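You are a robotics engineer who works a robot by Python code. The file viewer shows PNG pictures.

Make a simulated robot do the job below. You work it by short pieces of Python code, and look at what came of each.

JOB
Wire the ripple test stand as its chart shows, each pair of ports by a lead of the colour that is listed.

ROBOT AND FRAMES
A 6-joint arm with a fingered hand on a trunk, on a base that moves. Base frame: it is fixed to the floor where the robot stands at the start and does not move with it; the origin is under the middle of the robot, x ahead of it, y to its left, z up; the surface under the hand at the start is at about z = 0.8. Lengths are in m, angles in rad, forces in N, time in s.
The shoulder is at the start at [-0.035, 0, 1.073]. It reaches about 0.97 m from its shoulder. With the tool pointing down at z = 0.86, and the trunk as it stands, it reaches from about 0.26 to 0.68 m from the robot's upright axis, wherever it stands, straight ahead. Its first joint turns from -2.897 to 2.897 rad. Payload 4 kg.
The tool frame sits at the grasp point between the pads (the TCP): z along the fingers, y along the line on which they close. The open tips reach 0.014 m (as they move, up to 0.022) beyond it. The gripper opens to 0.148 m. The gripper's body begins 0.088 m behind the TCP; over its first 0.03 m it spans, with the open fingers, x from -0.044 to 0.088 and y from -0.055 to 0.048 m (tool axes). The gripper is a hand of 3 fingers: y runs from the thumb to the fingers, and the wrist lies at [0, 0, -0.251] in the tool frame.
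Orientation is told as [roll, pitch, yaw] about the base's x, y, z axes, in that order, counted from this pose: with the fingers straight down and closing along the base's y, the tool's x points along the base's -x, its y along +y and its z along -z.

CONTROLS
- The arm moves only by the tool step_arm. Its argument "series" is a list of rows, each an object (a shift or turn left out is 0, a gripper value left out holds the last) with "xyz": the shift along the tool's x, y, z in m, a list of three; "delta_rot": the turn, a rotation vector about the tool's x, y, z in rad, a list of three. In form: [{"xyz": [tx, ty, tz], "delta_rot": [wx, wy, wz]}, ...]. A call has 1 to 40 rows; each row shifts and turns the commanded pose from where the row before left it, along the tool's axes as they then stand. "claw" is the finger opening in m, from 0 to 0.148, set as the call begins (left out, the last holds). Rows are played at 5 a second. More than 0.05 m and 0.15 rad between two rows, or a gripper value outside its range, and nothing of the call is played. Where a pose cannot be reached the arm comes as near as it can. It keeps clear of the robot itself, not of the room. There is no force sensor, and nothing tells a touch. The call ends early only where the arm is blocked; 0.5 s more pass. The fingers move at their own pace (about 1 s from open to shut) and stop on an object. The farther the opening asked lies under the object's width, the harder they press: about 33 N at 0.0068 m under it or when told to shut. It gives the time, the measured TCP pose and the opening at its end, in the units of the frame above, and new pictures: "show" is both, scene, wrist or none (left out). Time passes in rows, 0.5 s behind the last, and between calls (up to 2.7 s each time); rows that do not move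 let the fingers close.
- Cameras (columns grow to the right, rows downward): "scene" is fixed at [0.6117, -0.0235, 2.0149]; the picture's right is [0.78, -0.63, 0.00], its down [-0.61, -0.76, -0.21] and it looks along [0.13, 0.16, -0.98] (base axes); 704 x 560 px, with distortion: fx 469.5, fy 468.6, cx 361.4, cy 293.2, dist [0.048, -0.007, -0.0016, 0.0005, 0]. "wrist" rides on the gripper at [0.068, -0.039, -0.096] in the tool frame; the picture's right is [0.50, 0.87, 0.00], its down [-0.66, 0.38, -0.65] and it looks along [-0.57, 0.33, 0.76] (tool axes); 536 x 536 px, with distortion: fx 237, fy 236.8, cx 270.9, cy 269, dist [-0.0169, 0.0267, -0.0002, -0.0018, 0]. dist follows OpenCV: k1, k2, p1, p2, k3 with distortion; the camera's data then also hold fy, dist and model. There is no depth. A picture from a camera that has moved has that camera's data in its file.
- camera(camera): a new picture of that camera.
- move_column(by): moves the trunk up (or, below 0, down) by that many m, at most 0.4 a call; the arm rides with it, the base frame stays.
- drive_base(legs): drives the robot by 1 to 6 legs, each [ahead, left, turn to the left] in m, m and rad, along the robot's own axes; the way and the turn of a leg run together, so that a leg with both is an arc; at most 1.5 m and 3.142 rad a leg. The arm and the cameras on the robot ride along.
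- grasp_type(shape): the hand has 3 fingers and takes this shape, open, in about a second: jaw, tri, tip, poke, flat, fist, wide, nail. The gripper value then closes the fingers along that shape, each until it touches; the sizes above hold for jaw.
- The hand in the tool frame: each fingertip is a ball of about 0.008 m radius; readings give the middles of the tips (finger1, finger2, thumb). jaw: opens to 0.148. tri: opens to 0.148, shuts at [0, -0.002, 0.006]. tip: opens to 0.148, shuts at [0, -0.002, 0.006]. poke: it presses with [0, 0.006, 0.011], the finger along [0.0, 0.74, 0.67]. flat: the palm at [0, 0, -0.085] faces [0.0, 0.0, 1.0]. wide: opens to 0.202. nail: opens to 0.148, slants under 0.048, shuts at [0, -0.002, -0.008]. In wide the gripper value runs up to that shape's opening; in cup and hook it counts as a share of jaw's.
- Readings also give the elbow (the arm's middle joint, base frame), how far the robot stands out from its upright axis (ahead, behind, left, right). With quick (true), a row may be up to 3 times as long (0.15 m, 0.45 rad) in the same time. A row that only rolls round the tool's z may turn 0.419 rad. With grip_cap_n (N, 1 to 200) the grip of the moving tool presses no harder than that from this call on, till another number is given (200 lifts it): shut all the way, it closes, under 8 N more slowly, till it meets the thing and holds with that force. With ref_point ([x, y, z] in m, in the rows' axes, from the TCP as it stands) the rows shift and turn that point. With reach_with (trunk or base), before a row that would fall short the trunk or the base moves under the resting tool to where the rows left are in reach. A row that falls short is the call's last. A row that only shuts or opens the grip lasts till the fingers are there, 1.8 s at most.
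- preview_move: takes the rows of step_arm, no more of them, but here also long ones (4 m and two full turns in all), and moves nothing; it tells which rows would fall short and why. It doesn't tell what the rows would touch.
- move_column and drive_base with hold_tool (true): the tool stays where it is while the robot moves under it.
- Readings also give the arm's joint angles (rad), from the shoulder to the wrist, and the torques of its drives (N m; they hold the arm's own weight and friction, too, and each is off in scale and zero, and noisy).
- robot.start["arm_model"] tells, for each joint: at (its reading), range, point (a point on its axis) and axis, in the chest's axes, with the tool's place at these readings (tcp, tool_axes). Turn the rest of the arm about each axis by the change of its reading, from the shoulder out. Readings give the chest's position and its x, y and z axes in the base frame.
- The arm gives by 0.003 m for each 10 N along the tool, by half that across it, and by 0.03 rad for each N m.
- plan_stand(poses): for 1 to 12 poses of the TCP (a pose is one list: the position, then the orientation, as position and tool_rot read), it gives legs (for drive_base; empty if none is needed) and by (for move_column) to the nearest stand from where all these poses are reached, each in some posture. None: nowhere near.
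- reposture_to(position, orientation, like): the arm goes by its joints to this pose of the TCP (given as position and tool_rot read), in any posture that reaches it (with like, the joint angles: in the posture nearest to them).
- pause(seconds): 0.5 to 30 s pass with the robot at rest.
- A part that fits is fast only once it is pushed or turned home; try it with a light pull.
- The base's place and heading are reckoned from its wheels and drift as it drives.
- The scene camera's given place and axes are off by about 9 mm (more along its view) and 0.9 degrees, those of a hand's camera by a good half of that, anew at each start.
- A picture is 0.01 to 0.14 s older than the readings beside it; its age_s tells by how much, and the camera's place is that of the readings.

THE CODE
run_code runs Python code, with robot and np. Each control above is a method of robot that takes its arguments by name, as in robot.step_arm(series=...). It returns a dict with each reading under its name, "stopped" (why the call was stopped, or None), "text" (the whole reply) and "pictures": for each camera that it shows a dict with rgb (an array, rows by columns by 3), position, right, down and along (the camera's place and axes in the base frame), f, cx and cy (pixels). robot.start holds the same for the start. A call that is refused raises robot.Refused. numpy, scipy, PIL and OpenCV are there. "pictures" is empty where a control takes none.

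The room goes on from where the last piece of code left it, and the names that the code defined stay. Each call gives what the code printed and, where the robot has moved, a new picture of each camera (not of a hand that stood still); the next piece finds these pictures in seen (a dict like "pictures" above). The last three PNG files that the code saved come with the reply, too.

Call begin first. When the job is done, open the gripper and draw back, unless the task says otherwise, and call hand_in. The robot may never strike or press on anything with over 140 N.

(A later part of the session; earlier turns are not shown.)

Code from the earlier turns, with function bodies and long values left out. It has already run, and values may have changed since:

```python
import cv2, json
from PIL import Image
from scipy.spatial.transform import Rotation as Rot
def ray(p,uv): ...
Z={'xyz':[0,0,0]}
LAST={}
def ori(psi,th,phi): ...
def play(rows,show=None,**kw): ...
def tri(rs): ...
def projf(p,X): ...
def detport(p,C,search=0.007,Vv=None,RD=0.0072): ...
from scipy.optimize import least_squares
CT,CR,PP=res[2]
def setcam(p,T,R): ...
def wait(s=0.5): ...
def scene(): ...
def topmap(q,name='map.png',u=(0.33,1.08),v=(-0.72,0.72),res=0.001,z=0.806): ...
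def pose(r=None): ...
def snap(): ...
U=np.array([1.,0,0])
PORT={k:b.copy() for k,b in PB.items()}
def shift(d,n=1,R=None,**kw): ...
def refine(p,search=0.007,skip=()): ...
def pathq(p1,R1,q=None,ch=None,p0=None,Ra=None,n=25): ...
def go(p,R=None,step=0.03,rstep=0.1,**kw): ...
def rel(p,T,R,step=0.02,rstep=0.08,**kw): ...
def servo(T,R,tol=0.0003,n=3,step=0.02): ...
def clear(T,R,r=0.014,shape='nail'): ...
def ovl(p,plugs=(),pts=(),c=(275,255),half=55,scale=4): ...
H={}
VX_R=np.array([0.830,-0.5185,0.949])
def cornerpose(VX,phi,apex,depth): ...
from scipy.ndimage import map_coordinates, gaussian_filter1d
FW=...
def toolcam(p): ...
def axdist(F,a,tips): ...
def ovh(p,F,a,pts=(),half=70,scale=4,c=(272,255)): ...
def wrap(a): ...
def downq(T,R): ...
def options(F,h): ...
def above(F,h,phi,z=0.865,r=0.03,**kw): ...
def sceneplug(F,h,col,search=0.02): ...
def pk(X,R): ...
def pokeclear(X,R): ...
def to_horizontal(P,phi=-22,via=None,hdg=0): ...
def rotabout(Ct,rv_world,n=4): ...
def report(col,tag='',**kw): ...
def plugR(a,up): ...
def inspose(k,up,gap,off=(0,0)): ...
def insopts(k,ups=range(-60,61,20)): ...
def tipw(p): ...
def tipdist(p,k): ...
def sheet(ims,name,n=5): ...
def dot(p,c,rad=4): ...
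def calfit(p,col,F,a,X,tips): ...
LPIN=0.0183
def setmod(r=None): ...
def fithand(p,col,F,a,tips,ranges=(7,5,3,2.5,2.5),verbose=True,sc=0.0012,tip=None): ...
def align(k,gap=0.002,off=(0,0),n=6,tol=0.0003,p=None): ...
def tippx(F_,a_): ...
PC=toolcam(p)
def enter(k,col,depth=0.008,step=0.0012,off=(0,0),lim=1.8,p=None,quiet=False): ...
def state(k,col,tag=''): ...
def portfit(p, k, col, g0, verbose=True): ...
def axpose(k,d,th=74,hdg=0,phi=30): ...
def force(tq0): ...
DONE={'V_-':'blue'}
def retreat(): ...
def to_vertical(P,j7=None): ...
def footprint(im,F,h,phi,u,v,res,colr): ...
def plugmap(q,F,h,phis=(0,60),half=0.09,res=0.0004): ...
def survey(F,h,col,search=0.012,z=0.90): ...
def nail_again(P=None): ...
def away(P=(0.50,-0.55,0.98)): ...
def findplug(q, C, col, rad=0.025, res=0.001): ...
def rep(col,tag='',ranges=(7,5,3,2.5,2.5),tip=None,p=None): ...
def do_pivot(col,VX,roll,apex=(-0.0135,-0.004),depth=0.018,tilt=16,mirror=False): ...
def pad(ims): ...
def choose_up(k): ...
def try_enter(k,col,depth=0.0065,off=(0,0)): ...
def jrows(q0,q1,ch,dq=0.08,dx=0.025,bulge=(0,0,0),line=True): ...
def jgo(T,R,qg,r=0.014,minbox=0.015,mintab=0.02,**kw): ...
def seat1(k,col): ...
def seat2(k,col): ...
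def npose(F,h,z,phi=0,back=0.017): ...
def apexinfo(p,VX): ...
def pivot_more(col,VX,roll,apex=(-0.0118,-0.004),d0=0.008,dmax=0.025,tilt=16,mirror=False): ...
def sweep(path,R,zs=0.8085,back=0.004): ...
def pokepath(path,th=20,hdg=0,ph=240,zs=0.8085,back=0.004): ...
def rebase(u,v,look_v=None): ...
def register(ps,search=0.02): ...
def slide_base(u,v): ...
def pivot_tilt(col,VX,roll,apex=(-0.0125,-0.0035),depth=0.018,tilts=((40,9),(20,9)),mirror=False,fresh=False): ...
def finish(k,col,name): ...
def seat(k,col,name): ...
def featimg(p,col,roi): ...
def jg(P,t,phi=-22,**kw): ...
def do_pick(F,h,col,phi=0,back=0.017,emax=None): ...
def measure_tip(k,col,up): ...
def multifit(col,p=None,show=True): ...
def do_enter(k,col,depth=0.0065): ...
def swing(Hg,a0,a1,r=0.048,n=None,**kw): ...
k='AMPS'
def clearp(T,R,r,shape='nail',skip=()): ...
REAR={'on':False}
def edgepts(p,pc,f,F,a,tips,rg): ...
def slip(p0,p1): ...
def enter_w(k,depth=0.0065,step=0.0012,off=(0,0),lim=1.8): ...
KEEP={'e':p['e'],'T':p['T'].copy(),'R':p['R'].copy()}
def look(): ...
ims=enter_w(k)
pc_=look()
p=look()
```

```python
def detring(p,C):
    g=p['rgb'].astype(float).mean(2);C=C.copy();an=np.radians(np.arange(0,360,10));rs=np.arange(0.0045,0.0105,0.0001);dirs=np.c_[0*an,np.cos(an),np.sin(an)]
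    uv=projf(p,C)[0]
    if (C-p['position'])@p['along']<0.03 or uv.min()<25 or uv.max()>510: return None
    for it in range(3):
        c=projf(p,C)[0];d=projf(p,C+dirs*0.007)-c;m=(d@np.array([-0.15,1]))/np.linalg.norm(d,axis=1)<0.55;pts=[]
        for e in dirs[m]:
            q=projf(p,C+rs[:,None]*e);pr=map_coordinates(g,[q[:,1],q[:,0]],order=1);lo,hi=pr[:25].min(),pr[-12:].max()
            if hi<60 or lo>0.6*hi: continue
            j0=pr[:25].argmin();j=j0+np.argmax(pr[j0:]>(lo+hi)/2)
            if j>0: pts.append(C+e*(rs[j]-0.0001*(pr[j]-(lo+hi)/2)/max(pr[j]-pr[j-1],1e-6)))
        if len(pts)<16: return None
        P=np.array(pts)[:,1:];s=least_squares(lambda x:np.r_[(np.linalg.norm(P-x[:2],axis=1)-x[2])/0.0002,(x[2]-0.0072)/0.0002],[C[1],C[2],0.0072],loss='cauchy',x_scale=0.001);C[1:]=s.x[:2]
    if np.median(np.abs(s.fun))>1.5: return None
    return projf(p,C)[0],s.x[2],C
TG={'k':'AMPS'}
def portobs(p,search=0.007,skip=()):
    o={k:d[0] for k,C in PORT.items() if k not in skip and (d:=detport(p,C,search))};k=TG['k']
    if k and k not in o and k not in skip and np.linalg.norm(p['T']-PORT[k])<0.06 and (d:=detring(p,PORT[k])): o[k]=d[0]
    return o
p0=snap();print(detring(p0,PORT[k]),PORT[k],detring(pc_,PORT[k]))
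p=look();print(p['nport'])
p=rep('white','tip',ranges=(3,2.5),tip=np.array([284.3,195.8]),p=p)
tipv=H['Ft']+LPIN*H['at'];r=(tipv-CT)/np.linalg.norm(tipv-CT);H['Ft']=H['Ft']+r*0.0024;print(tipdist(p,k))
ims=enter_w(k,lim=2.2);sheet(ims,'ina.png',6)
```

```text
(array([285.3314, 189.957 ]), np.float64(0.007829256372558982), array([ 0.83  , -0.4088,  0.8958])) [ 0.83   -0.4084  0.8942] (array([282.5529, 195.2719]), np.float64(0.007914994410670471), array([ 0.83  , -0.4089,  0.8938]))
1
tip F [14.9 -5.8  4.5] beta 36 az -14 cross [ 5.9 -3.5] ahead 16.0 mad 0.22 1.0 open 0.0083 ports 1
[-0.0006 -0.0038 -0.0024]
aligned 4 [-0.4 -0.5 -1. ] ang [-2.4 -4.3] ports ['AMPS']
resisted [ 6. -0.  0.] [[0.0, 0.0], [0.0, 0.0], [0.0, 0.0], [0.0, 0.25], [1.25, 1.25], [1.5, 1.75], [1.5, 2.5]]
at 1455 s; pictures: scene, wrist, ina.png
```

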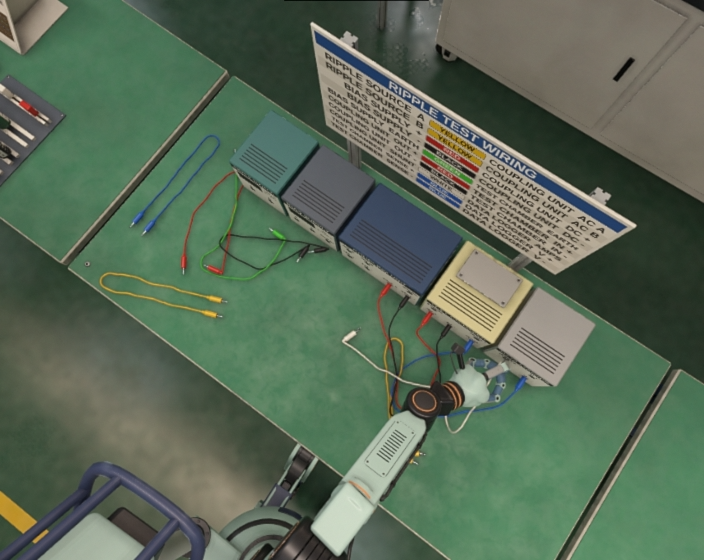

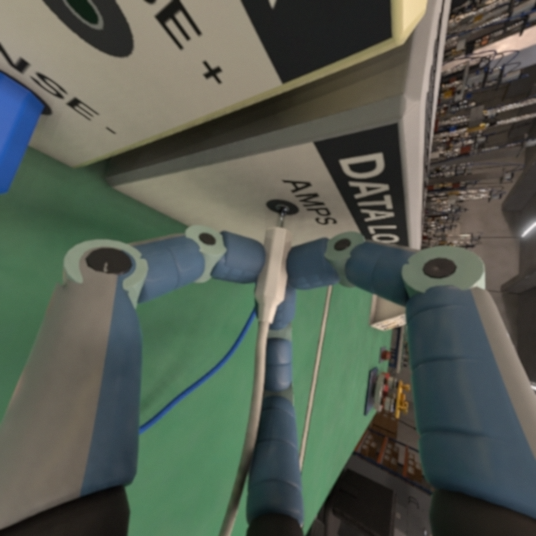

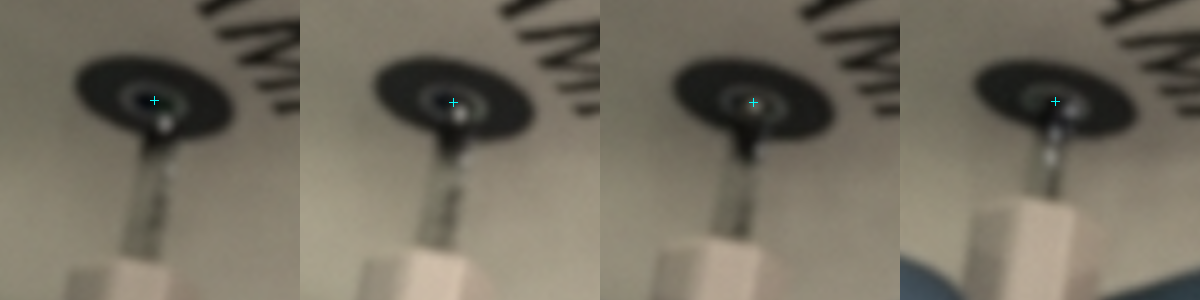

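```python
def seat1w(k,col='white'):
    H['Ft'],H['at']=H['last'];p0=look();F0,a0=H['Ft'].copy(),H['at'].copy();play([Z]*2,grip_cap_n=9);g=[]
    for i in range(7):
        p=look();d=slip(p0,p);uv=projf(p,p['T']+p['R']@F0)[0]+d*[0.5,1];X=tri([ray(p,uv),(PORT[k],U)]);H['gap']=PORT[k][0]-X[0];c=clear(p['T'],p['R'],0.011)[0];g.append((round(H['gap']*1e3,1),round(c*1e3,1),d[1]))
        if H['gap']<0.0072 or c<0.0022: break
        Fw=p['T']+p['R']@F0;e=np.clip(Fw-PORT[k],-0.001,0.001)*0.3;shift([min(0.0025,c-0.0008),-e[1],-e[2]],1)
    print('gap,clr,slip',[tuple(map(float,a)) for a in g]);assert H['gap']<0.0105,'not deep enough'
    shift([-0.0012,0,0],1);play([Z]*2,claw=0.022);shift([-0.008,0,0],2);p=look();portfit(p,k,col,H['gap'])
    ims=[ovh(p,H['Ft'],H['at'],half=55,scale=3,c=(277,255))];g0=H['gap']
    T,R=axpose(k,g0+0.022,76);q,m,e,s=pathq(T,R);assert m>0.03 and e<1e-3,(q,m,e)
    rel(p,T,R,0.004,0.05);p=servo(T,R,tol=0.0006,n=3);H['gap']=g0
    ims.append(ovl(p,[(PORT[k]-U*g0,U)],half=55,scale=3,c=(277,255)));return ims
TG['k']=None
ims=seat1w(k);sheet(ims,'inb.png',2)
```

```text
gap,clr,slip [(12.5, 10.3, 0.5), (12.2, 9.5, 1.5), (12.0, 8.2, 3.5), (11.8, 6.8, 6.0), (11.9, 4.5, 10.0), (8.8, 1.3, 10.0)]
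AMPS gap 9.5 lean [-0.5  0.6] n 78 / 75 mad 0.2 ports 0
at 1466 s; pictures: scene, wrist, inb.png
```

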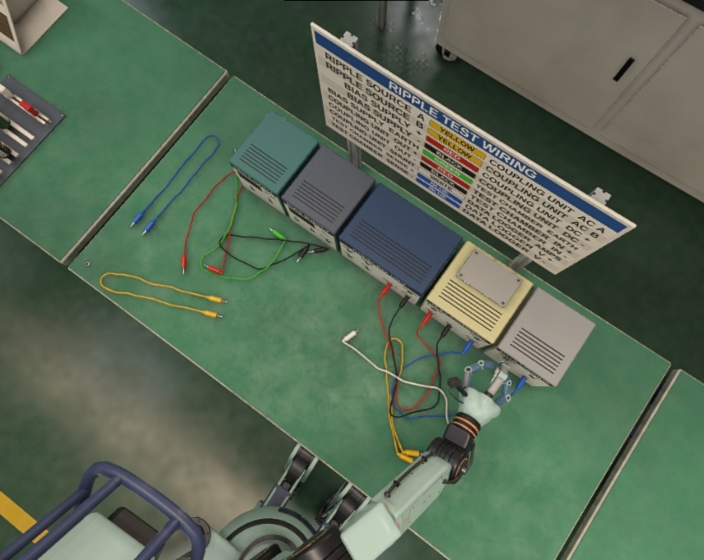

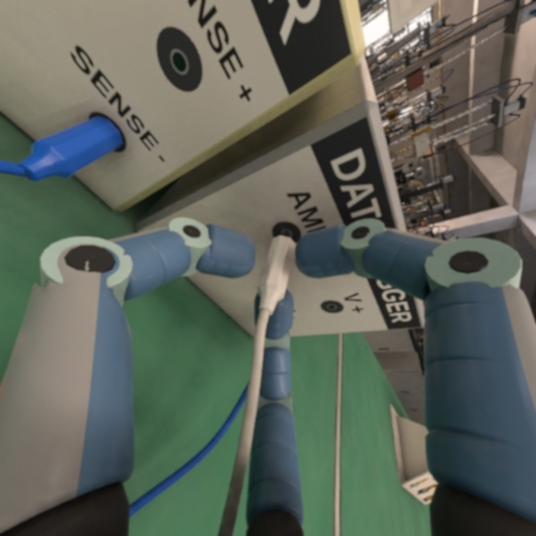

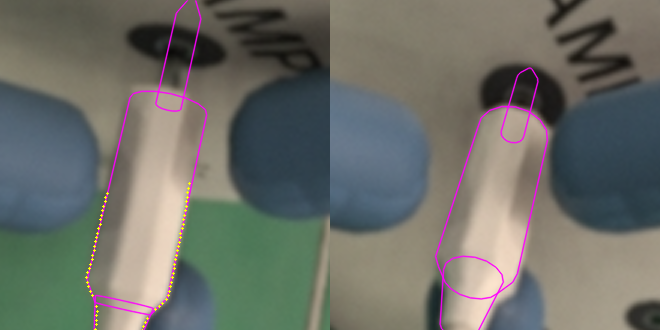

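```python
ims=seat2(k,'white');sheet(ims,'inb.png',4);retreat()
to_vertical([0.60,-0.30,0.96]);q=scene()
topmap(q,'map.png',u=(0.38,0.87),v=(-0.5,0.2),res=0.0005)
```

```text
push (moved,F) [(1.8, 4), (2.9, 5), (3.4, 12), (4.7, 14), (5.6, 16), (9.3, 13), (10.5, 14), (10.9, 16), (11.6, 18)] g0 9.5 clr 0.0055
pull 8.9 [-4.8  0.   0.7]
at 1484 s; pictures: scene, wrist, inb.png, map.png
```

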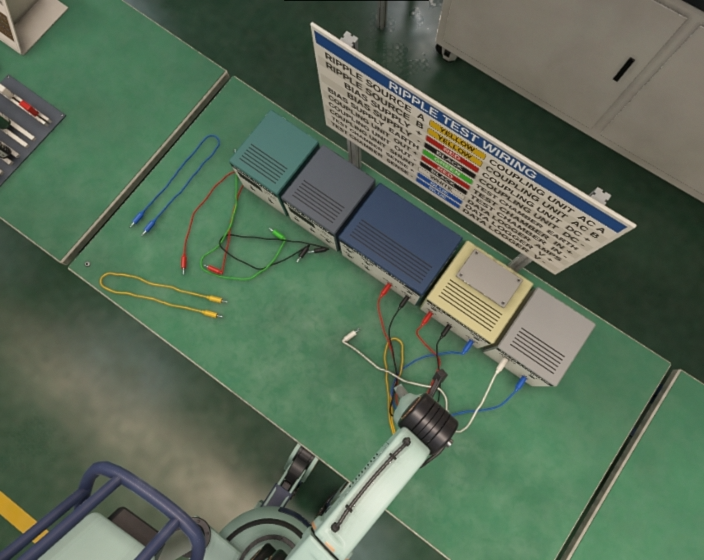

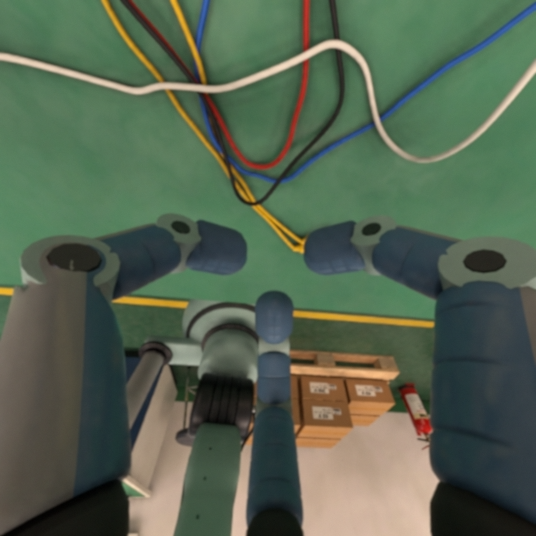

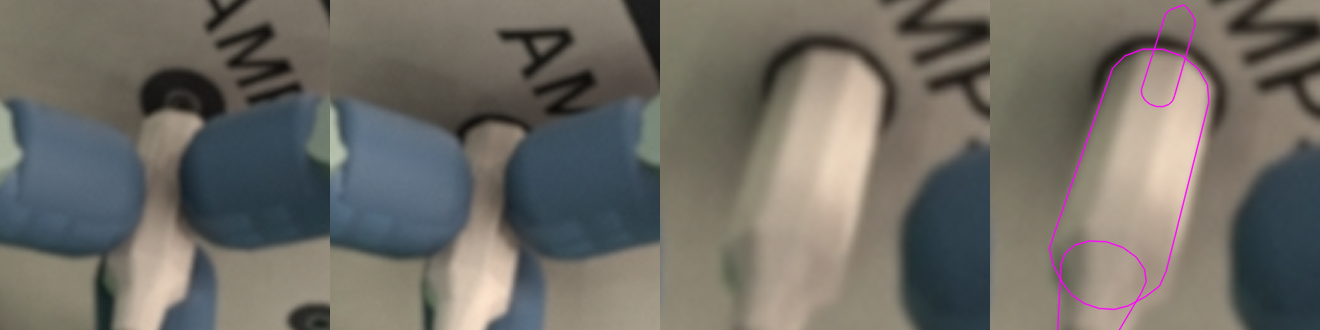

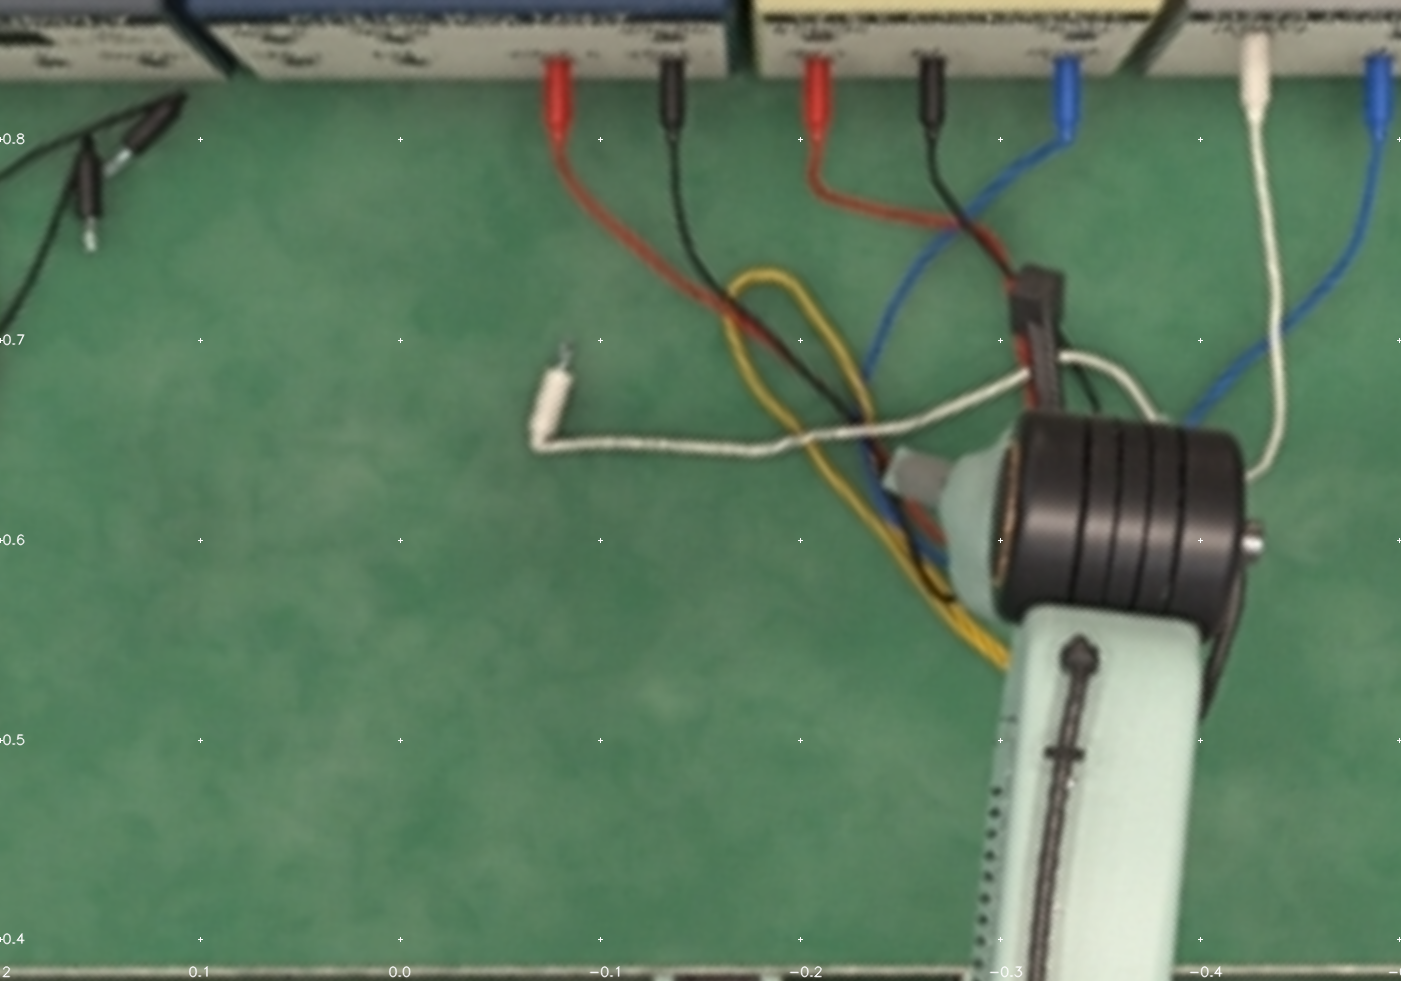

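```python
REAR['on']=False;FW['white']=(2.0,-2.0,0)
swing((0.647,-0.068),-44,72)
T,R=pose();go([0.55,0.12,0.95],R,0.03);q=scene()
F,h=findplug(q,(0.65,-0.045),'white',0.04);options(F,h)
Image.fromarray(plugmap(q,F,h,phis=(0,),half=0.1)).save('pm.png')
```

```text
found [ 0.6507 -0.0342  0.805 ] 86 0.08
0 clear 0.1286 21 J7 0.5 J4 1.24 err 0.0
60 clear 0.1192 10 J7 -0.54 J4 1.28 err 0.0
180 clear 0.1192 16 J7 -2.63 J4 1.28 err 0.0
240 clear 0.0721 42 J7 2.59 J4 1.24 err 0.0
at 1508 s; pictures: scene, wrist, pm.png
```

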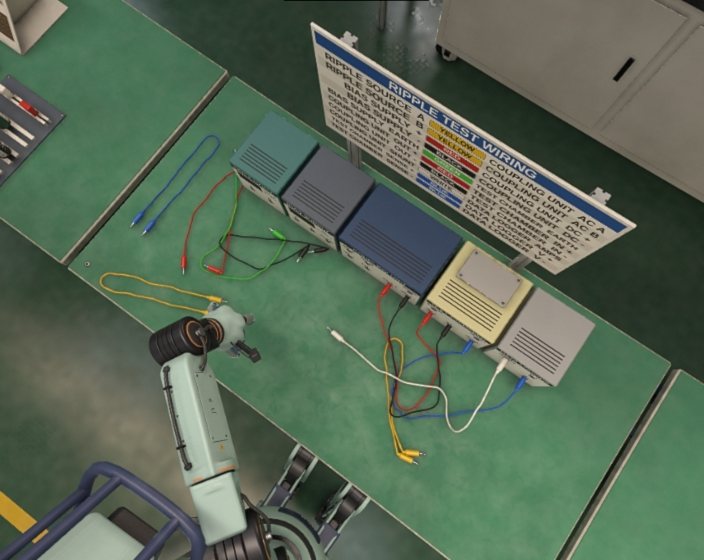

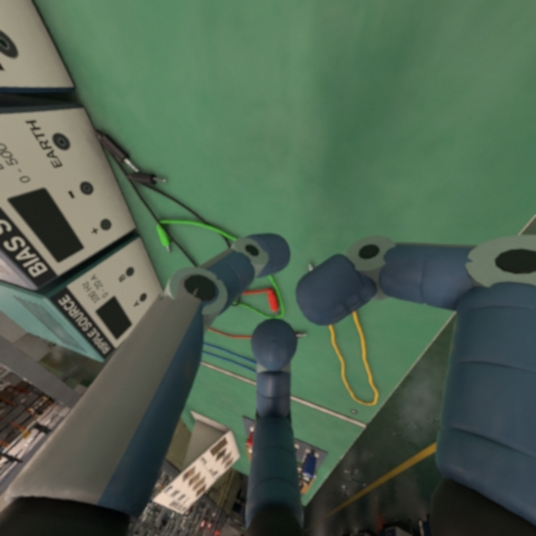

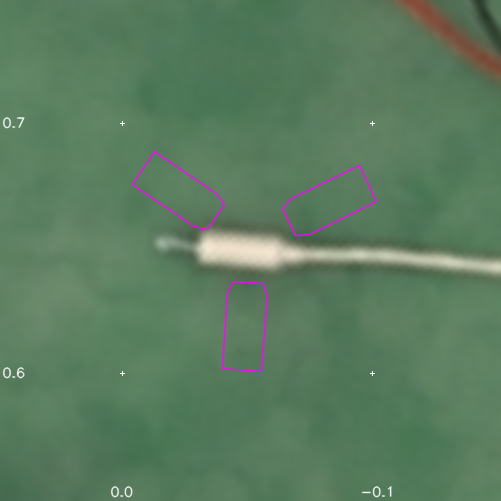

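```python
print(clearp(*cornerpose(VX_R,-22,(-0.0135,-0.004),0.018),0.014),clearp(np.array([0.73,-0.45,0.97]),ori(0,90,-22),0.014))
o=do_pick(F,h,'white',0,emax=0.3);shift([0,0,0.03],3)
to_horizontal([0.72,-0.46,0.99],phi=-22,via=[0.62,-0.15,0.97])
o+=[cv2.resize(x,(330,330)) for x in do_pivot('white',VX_R,-22)]
go([0.72,-0.48,0.98],pose()[1],0.02);jg((0.64,-0.47,0.95),52,50);wait()
H['Ft']=np.array([.0185,-.0065,.004]);H['at']=np.array([.6,-.15,.75])
p=multifit('white');o+=[ovh(p,H['Ft'],H['at'],half=55,scale=3,c=(275,244))];sheet(o,'piv.png',6);print(clear(*inspose('SHUNT',20,0.0),0.013))
```

```text
(0.0694, 'V_-', 10) (0.0789, 'AMPS', 8)
plug [ 0.6497 -0.0318  0.805 ] 84.8 res 0.069 moved [-0.001   0.0024] ports 1 clear 0.13
down [ 0.0005 -0.0007  0.0003] [ 0.0177 -0.0046 -0.0062]
held 0.0164 [[0.0121, 0.0073, -0.0087], [-0.0132, 0.0077, -0.0086], [0.0004, -0.0171, -0.0084]]
apex [-11.7  -4.3 -18.8]
piv1 F [18.5 -5.7  0. ] beta 52 az -11 cross [ 8.  -3.7] ahead 13.7 mad 0.27 0.94 open 0.016 ports 1
piv2 F [16.5 -5.8  2.6] beta 40 az -12 cross [ 7.2 -3.8] ahead 14.6 mad 0.42 0.79 open 0.0145 ports 1
free F [19.9 -7.6 -2.7] beta 50 az -14 cross [13.  -5.8] ahead 9.2 mad 0.39 0.74 open 0.0145 ports 1
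0.65 [18.4 -7.4 -0.5] 43 -14 0.32 0.99 [11.6 18.9 12.6]
0.65 [18.4 -7.4 -0.5] 43 -14 0.32 0.99 [11.6 18.9 12.6]
0.65 [18.4 -7.4 -0.5] 43 -14 0.32 0.99 [11.6 18.9 12.6]
0.65 [18.4 -7.4 -0.5] 43 -14 0.32 0.99 [11.6 18.9 12.6]
0.65 [18.3 -7.4 -0.4] 43 -14 0.32 0.99 [11.6 18.9 12.6]
0.65 [18.3 -7.4 -0.4] 43 -14 0.32 0.99 [11.6 18.9 12.6]
multi F [18.3 -7.3 -0.3] beta 43 az -14 cross [10.9 -5.5] ahead 11.2 mad 0.33 1.0 open 0.0143 ports 1
(np.float64(0.0135), 2, np.float64(0.0645), 14)
at 1554 s; pictures: scene, wrist, piv.png
```

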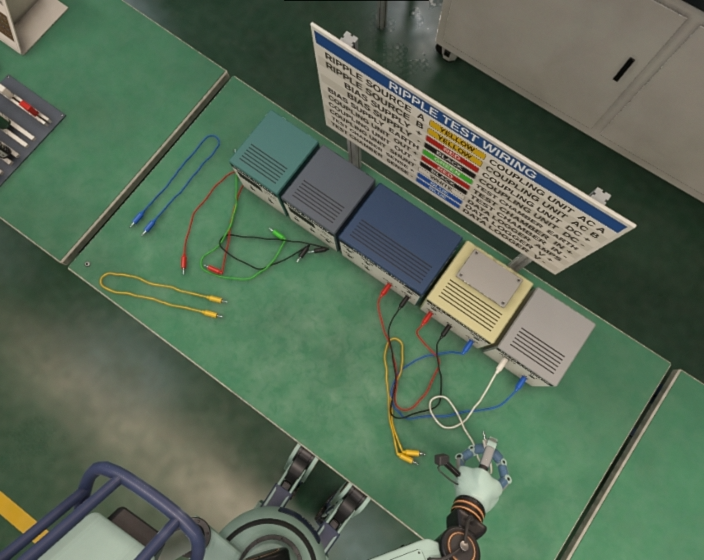

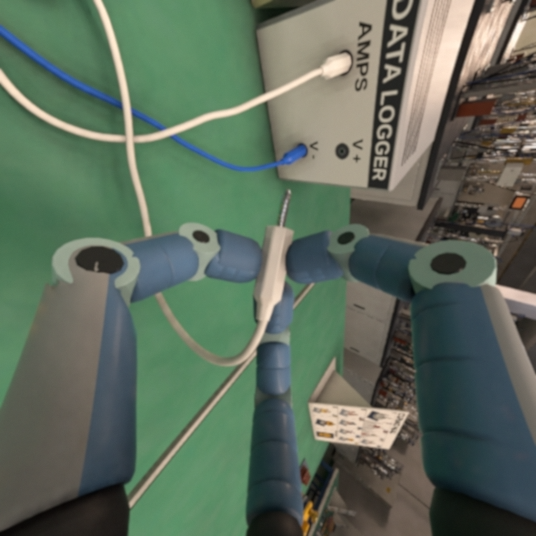

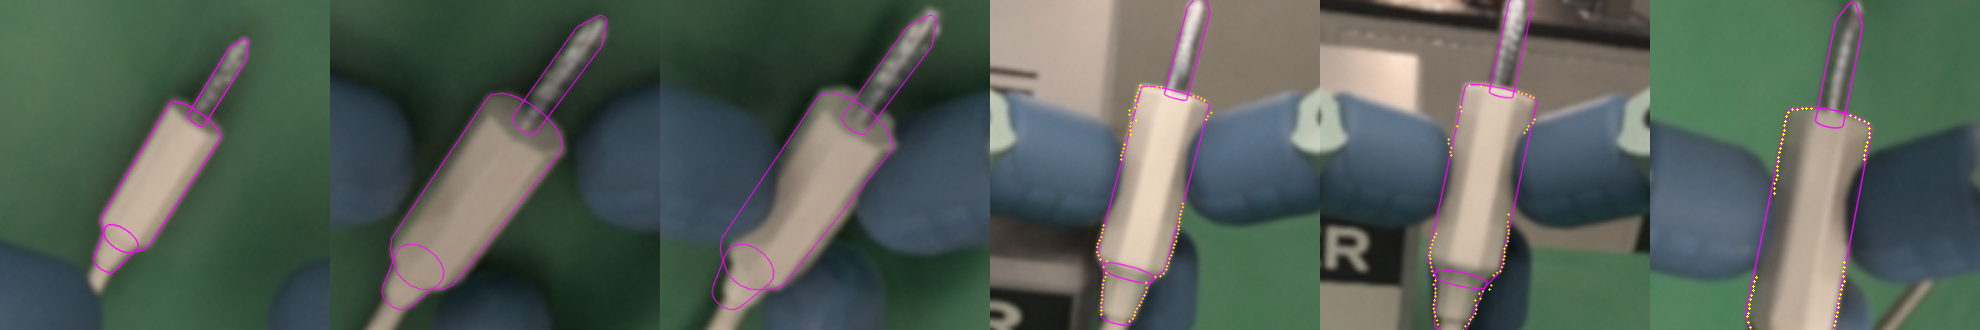

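```python
c=projf(PC,H['Ft']+LPIN*H['at'])[0];d_,s_=dot(p,c,3);print(c,d_,s_);F0,a0=H['Ft'].copy(),H['at'].copy();ims=[]
for w,sc in[((2.0,-2.0,0),0.0012),((2.0,-1.4,0),0.0012),((1.5,-0.5,0),0.0012),((1.0,0,0),0.0012),((2.0,-1.4,0),0.0003)]:
    FW['white']=w;F1,a1=fithand(p,'white',F0,a0,LAST['fingertips'],ranges=(4,3,2.5),sc=sc,tip=d_);ims.append(ovh(p,F1,a1,half=70,scale=4,c=(275,252)))
sheet([ims[1],ims[3],ims[4]],'h.png',3)
```

```text
[287.4941 190.2208] [288.9176 191.2625] 38.942734
hand F [ 0.018  -0.007   0.0001] a [ 0.6479 -0.1482  0.7471] tip [ 0.0299 -0.0097  0.0138] beta 41.7 n 95 / 96 mad 0.39 d [11.4 18.9 12.6] r 6.03
hand F [ 0.0171 -0.0063  0.002 ] a [ 0.6687 -0.1646  0.7251] tip [ 0.0294 -0.0093  0.0153] beta 43.5 n 88 / 93 mad 0.23 d [11.1 15.9 12.4] r 6.08
hand F [ 0.017  -0.0061  0.0025] a [ 0.674  -0.1659  0.7199] tip [ 0.0293 -0.0091  0.0157] beta 44.0 n 80 / 92 mad 0.22 d [11.1 15.2 12.5] r 6.01
hand F [ 0.0169 -0.006   0.0026] a [ 0.6759 -0.1645  0.7184] tip [ 0.0293 -0.009   0.0158] beta 44.1 n 62 / 92 mad 0.22 d [11.1 15.  12.5] r 6.02
hand F [ 0.0169 -0.0062  0.0025] a [ 0.6798 -0.1705  0.7133] tip [ 0.0293 -0.0093  0.0155] beta 44.5 n 90 / 93 mad 0.28 d [11.2 14.8 12.4] r 6.13
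at 1554 s; pictures: h.png
```

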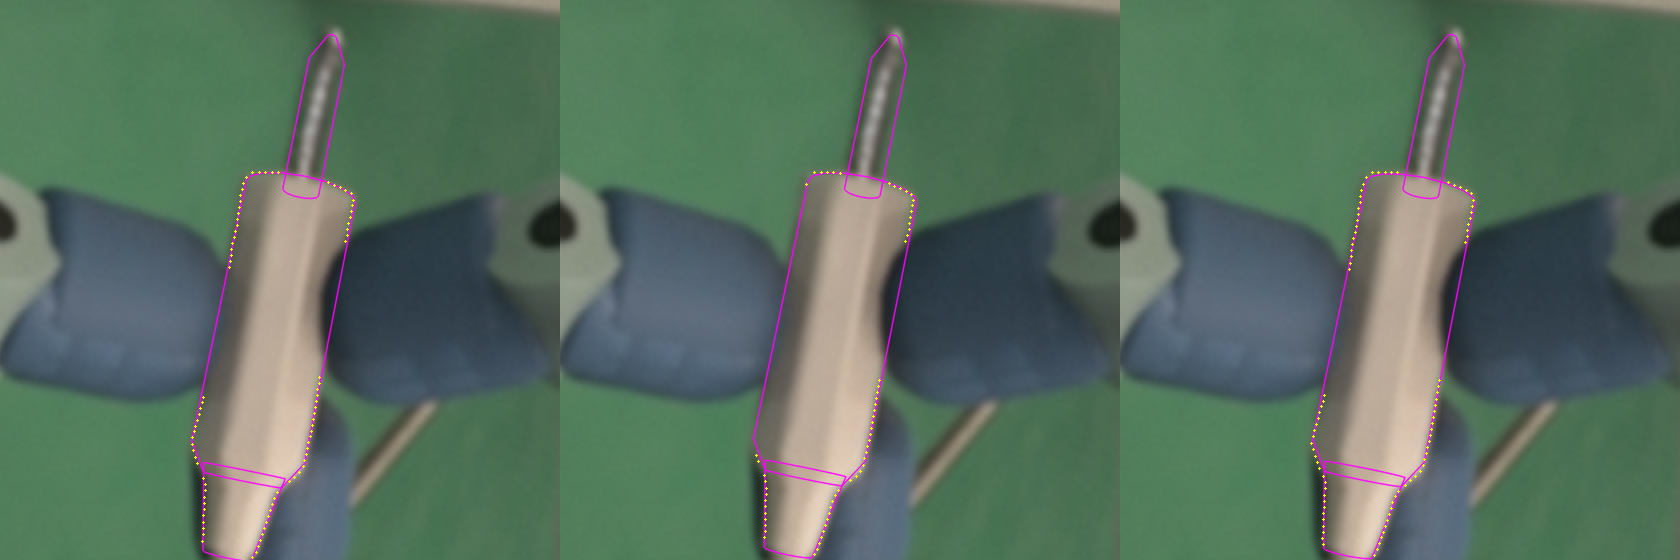

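```python
FW['white']=(2.0,-1.4,0);REAR['on']=True;k='SHUNT';TG['k']=k
H['Ft'],H['at']=np.array([.0171,-.0063,.002]),np.array([.6687,-.1646,.7251]);Fw,aw=H['Ft'].copy(),H['at'].copy();pg=p;tipg=d_.copy()
def far(d=0.0024):
    tipv=H['Ft']+LPIN*H['at'];H['Ft']=H['Ft']+(tipv-CT)/np.linalg.norm(tipv-CT)*d
far()
up,q=choose_up(k);H['up']=up;print(clearp(*inspose(k,up,-0.012),0.013),clearp(*axpose(k,0.02,76),0.022))
jg((0.68,-0.25,0.96),75,50)
T,R=inspose(k,up,0.035);jgo(T+[0,0,0.015],R,q,mintab=0.008);p=look();rel(p,*inspose(k,up,0.012),0.01)
def overring(k,up,side_=0.0048,gap=0.006):
    T,R=inspose(k,up,0.0);cam=T+R@CT;d=PORT[k]-cam;d/=np.linalg.norm(d);side=np.cross(U,d);side/=np.linalg.norm(side)
    X=PORT[k]+side*side_;tipT=X-d*gap/d[0]
    for i in range(3):
        p=look();e=tipT-(p['T']+p['R']@(H['Ft']+LPIN*H['at']))
        if np.linalg.norm(e)<0.0008: break
        shift(e,1+int(np.linalg.norm(e)/0.005),R=p['R'])
    else: p=look()
    return p
p=overring(k,up);c=projf(PC,H['Ft']+LPIN*H['at'])[0];print(c,dot(p,c,3),slip(pg,p),LAST['opening'],p['nport'])
sheet([ovh(p,H['Ft'],H['at'],half=75,scale=6,c=(277,250)),ovl(p,half=75,scale=6,c=(277,250))],'o.png',2)
```

```text
up 20 [ 1.75 -0.93 -0.38] tab 0.0672
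(0.021, 'OUT+', 16) (0.0163, 'OUT+', 15)
[287.8924 191.2002] (array([291.3618, 193.0373]), np.float32(10.892689)) [3. 1.] 0.0141 1
at 1567 s; pictures: scene, wrist, o.png
```

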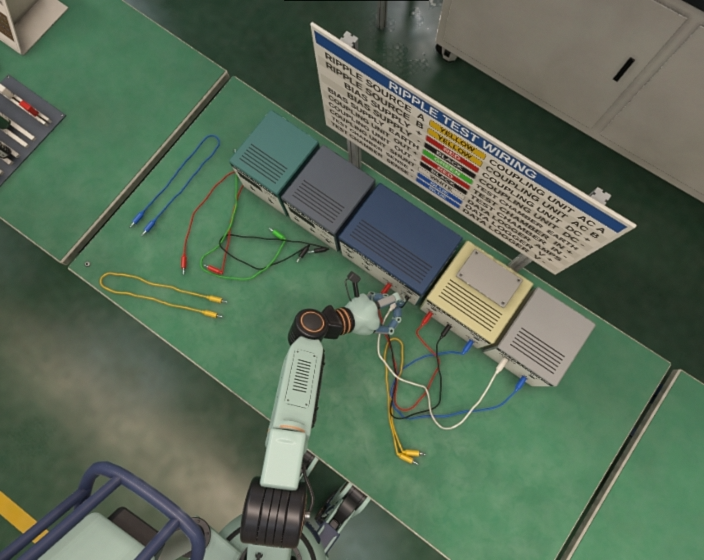

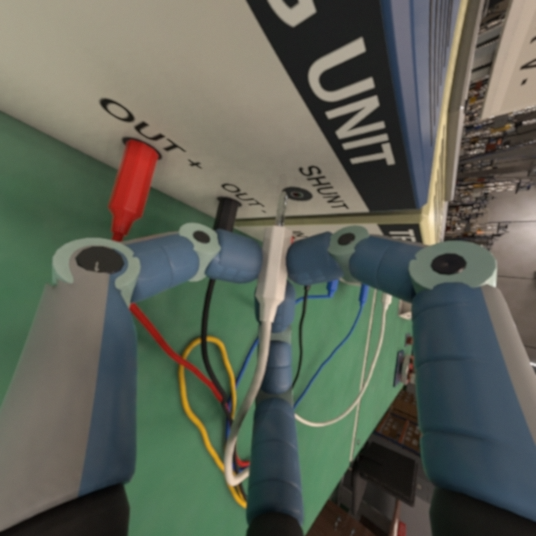

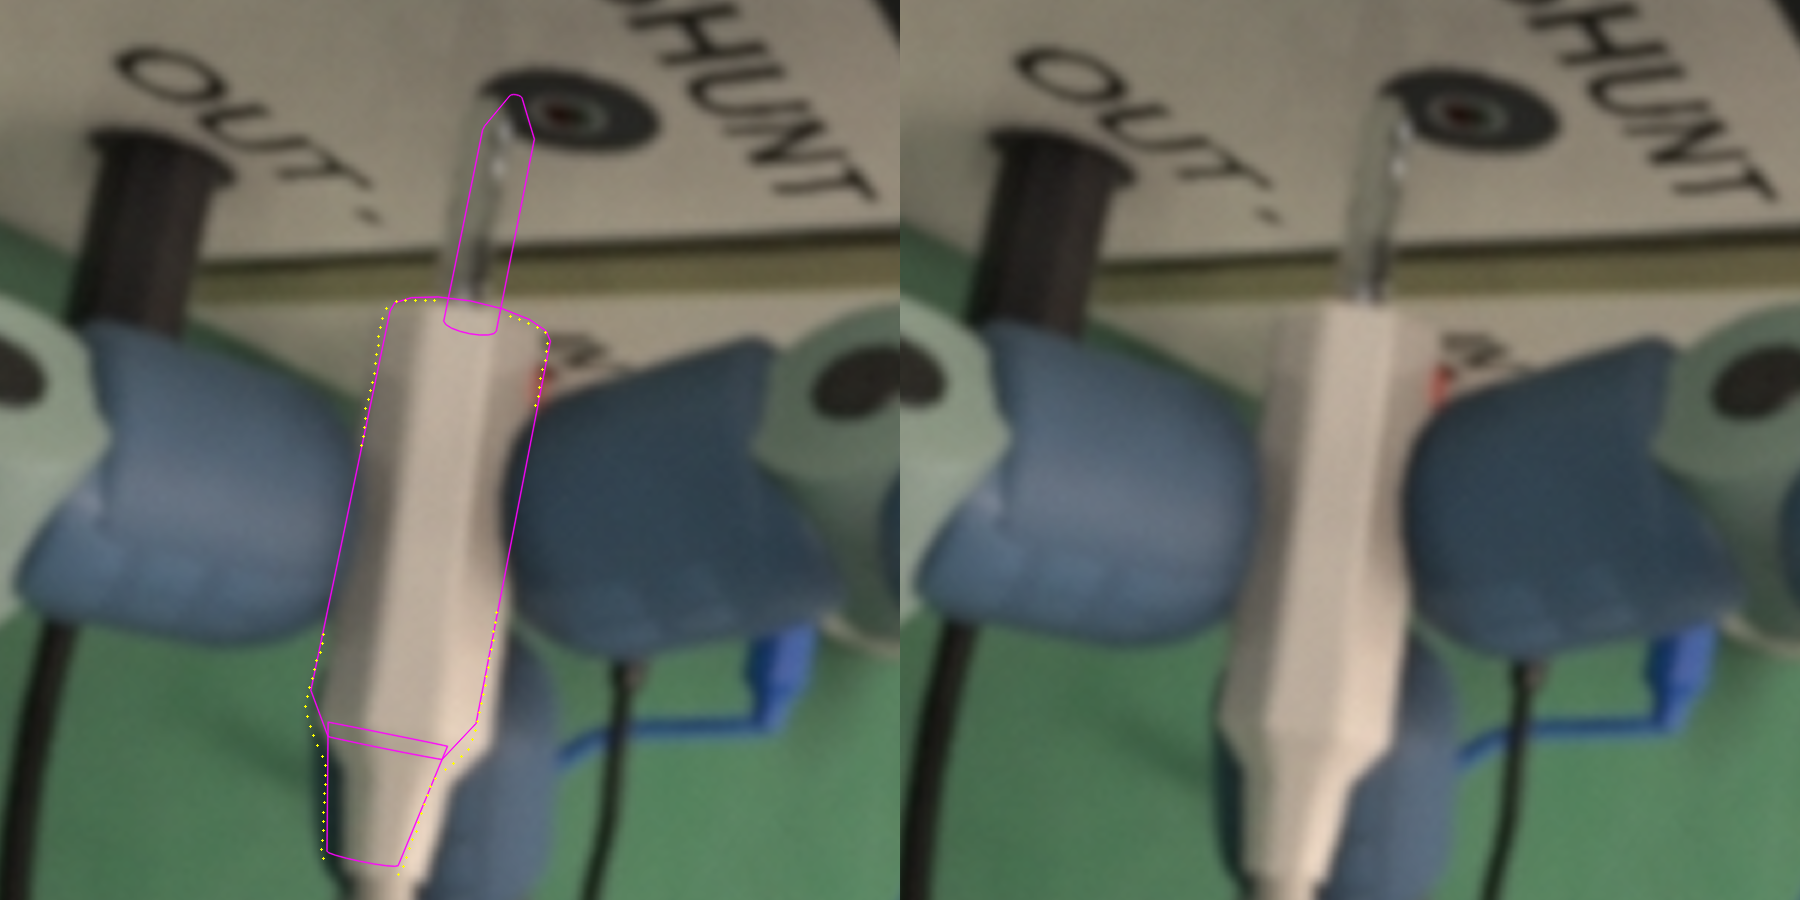

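```python
H['Ft'],H['at']=Fw.copy(),aw.copy()
p=rep('white','tip',ranges=(5,3,2.5),tip=np.array([283.4,191.2]),p=p);im0=ovh(p,H['Ft'],H['at'],half=75,scale=2,c=(277,250));print(axdist(H['Ft'],H['at'],LAST['fingertips']),np.degrees(p['R']@H['at']));far(0.002)
ims=enter_w(k,lim=2.2);sheet([im0]+ims,'ina.png',6)
```

```text
tip F [16.4 -6.9  1.7] beta 45 az -20 cross [ 6.8 -3.5] ahead 14.3 mad 0.15 1.05 open 0.0141 ports 1
[0.0118 0.0126 0.0128] [57.1523  3.601  -1.8589]
aligned 4 [-2.8  0.3  0.3] ang [ 3.6 -1.8] ports ['SHUNT']
resisted [ 0.3 -0.3  0.4] [[-0.5, 2.75]]
at 1571 s; pictures: scene, wrist, ina.png
```

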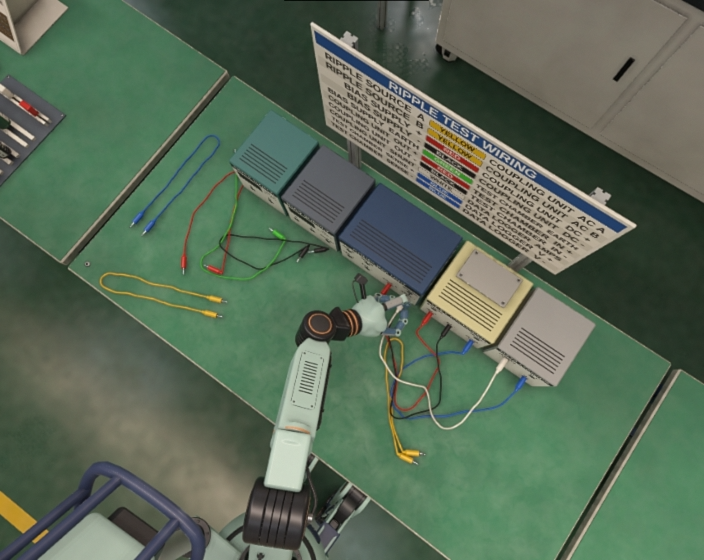

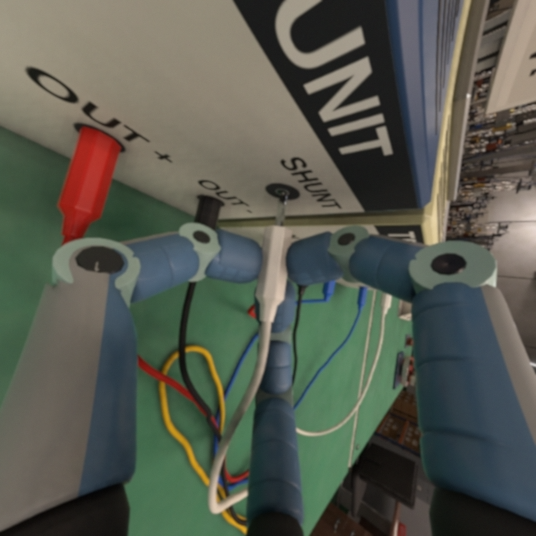

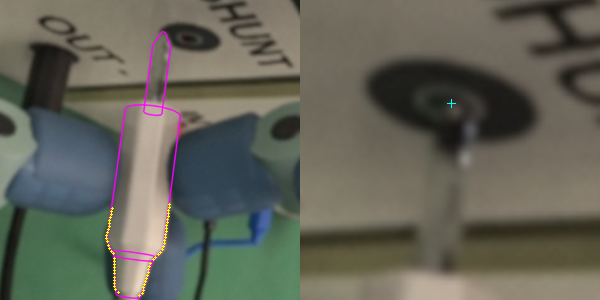

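```python
p0=look();ims=[ovl(p0,[],[PORT[k]],half=30,scale=7,c=projf(p0,PORT[k])[0]+[0,10])]
for i in range(2):
    shift([0.001,0.0003,0],1);p=look();print(tipdist(p,k).round(4),slip(p0,p));ims.append(ovl(p,[],[PORT[k]],half=30,scale=7,c=projf(p,PORT[k])[0]+[0,10]))
sheet(ims,'ina.png',3)
```

```text
[ 0.0009  0.0005 -0.0005] [0.  0.5]
[0.0018 0.0004 0.0002] [0.   1.25]
at 1572 s; pictures: scene, wrist, ina.png
```

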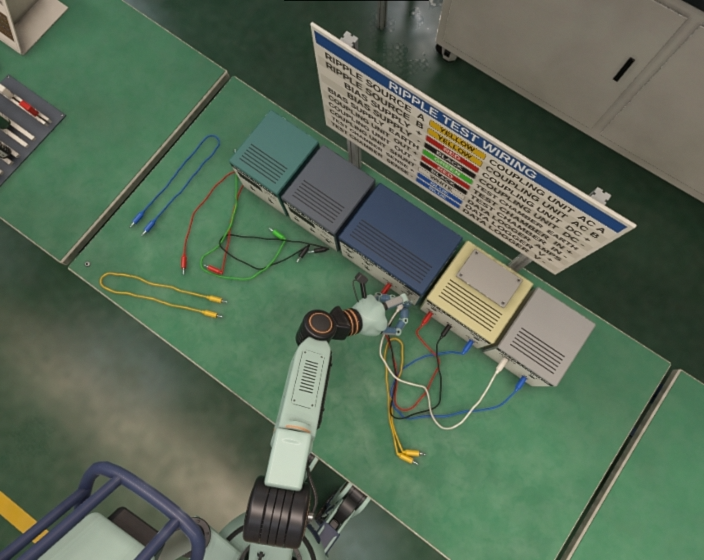

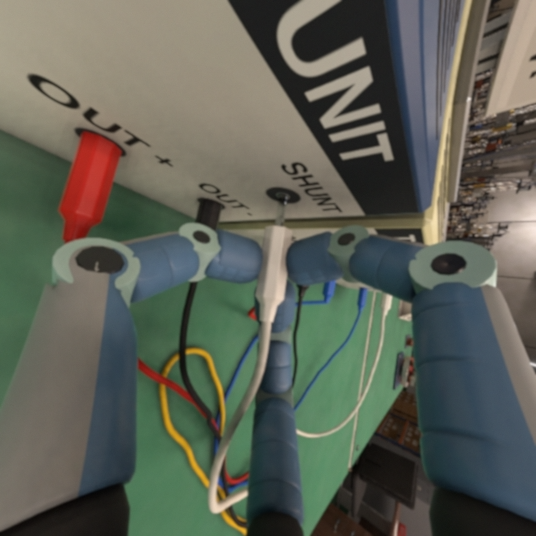

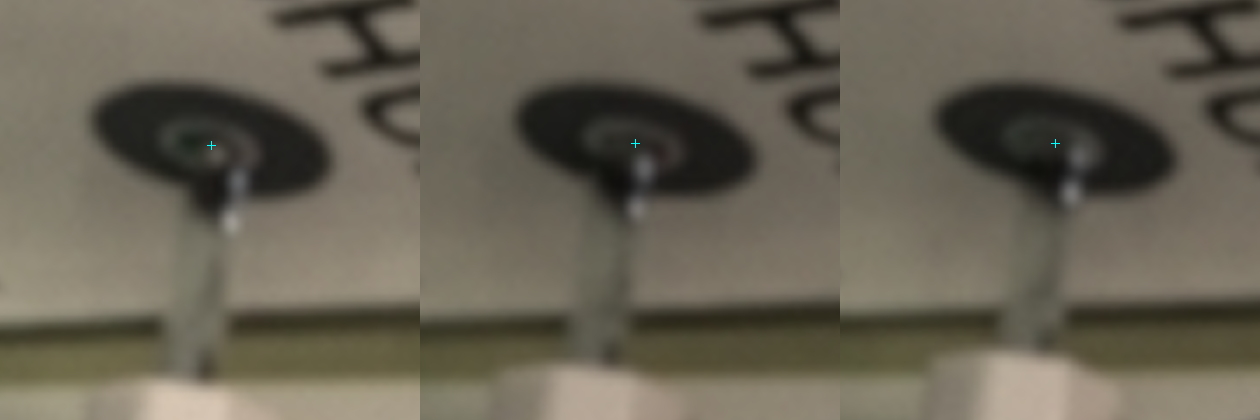

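```python
p0=look();ims=[]
for i in range(3):
    shift([0.0015,0.0002,0],1);p=look();d=slip(p0,p);print(tipdist(p,k).round(4),d);ims.append(ovl(p,[],[PORT[k]],half=30,scale=5,c=projf(p,PORT[k])[0]+[0,10]))
sheet(ims,'ina.png',3)
if d[1]<4:
    H['last']=(H['Ft']-H['at']*(d[1]+3.5)*0.0004,H['at']);TG['k']=None
    ims=seat1w(k);sheet(ims,'inb.png',2)
```

```text
[0.004  0.0006 0.0003] [-0.25  2.  ]
[0.0046 0.0008 0.0005] [-0.5   2.75]
[0.0063 0.0005 0.0002] [-0.25  4.25]
at 1574 s; pictures: scene, wrist, ina.png
```

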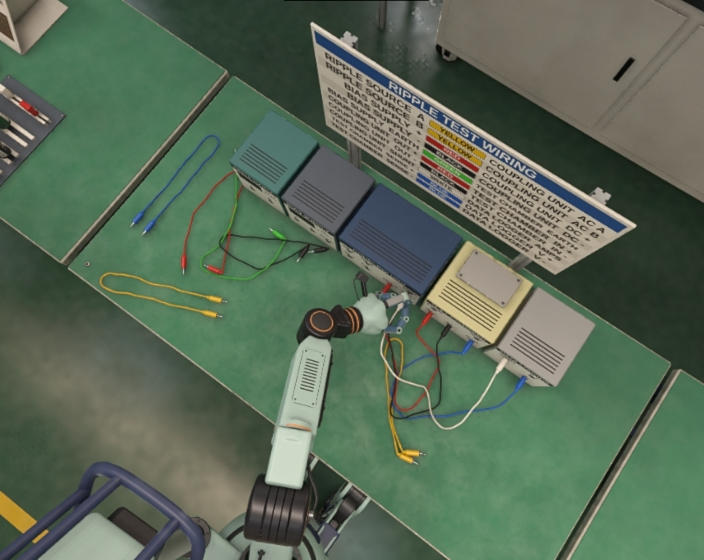

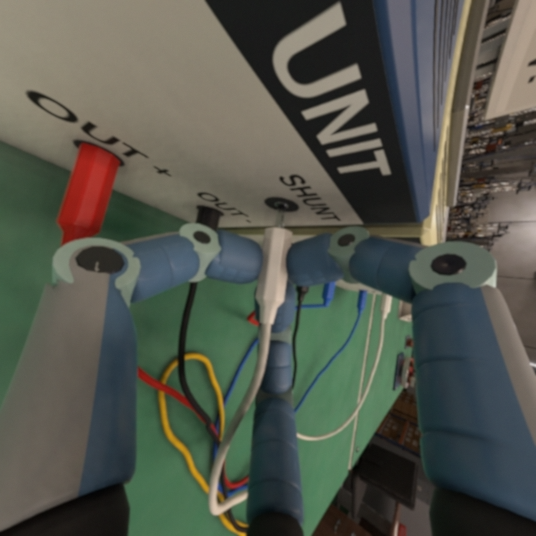

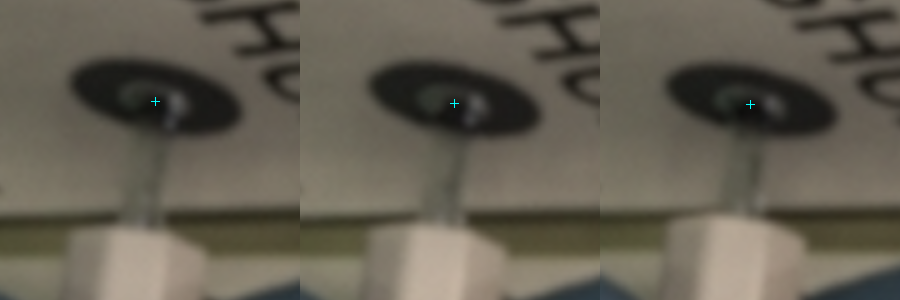

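```python
p=look();print(clear(p['T'],p['R'],0.011),clearp(p['T'],p['R'],0.013))
H['last']=(H['Ft']-H['at']*0.0016,H['at']);TG['k']=None
sheet([ovh(p,*H['last'],half=75,scale=4,c=(277,250))],'o.png',1)
ims=seat1w(k);sheet(ims,'inb.png',2)
```

```text
(np.float64(0.0089), 2, np.float64(0.0695), 14) (0.023, 'OUT+', 16)
gap,clr,slip [(13.4, 8.5, 1.0), (12.9, 7.6, 2.0), (11.2, 5.1, 4.0), (10.2, 3.1, 5.75), (8.4, 0.6, 7.0)]
SHUNT gap 7.5 lean [-2.3 -2.5] n 76 / 78 mad 0.2 ports 1
at 1583 s; pictures: scene, wrist, o.png, inb.png
```

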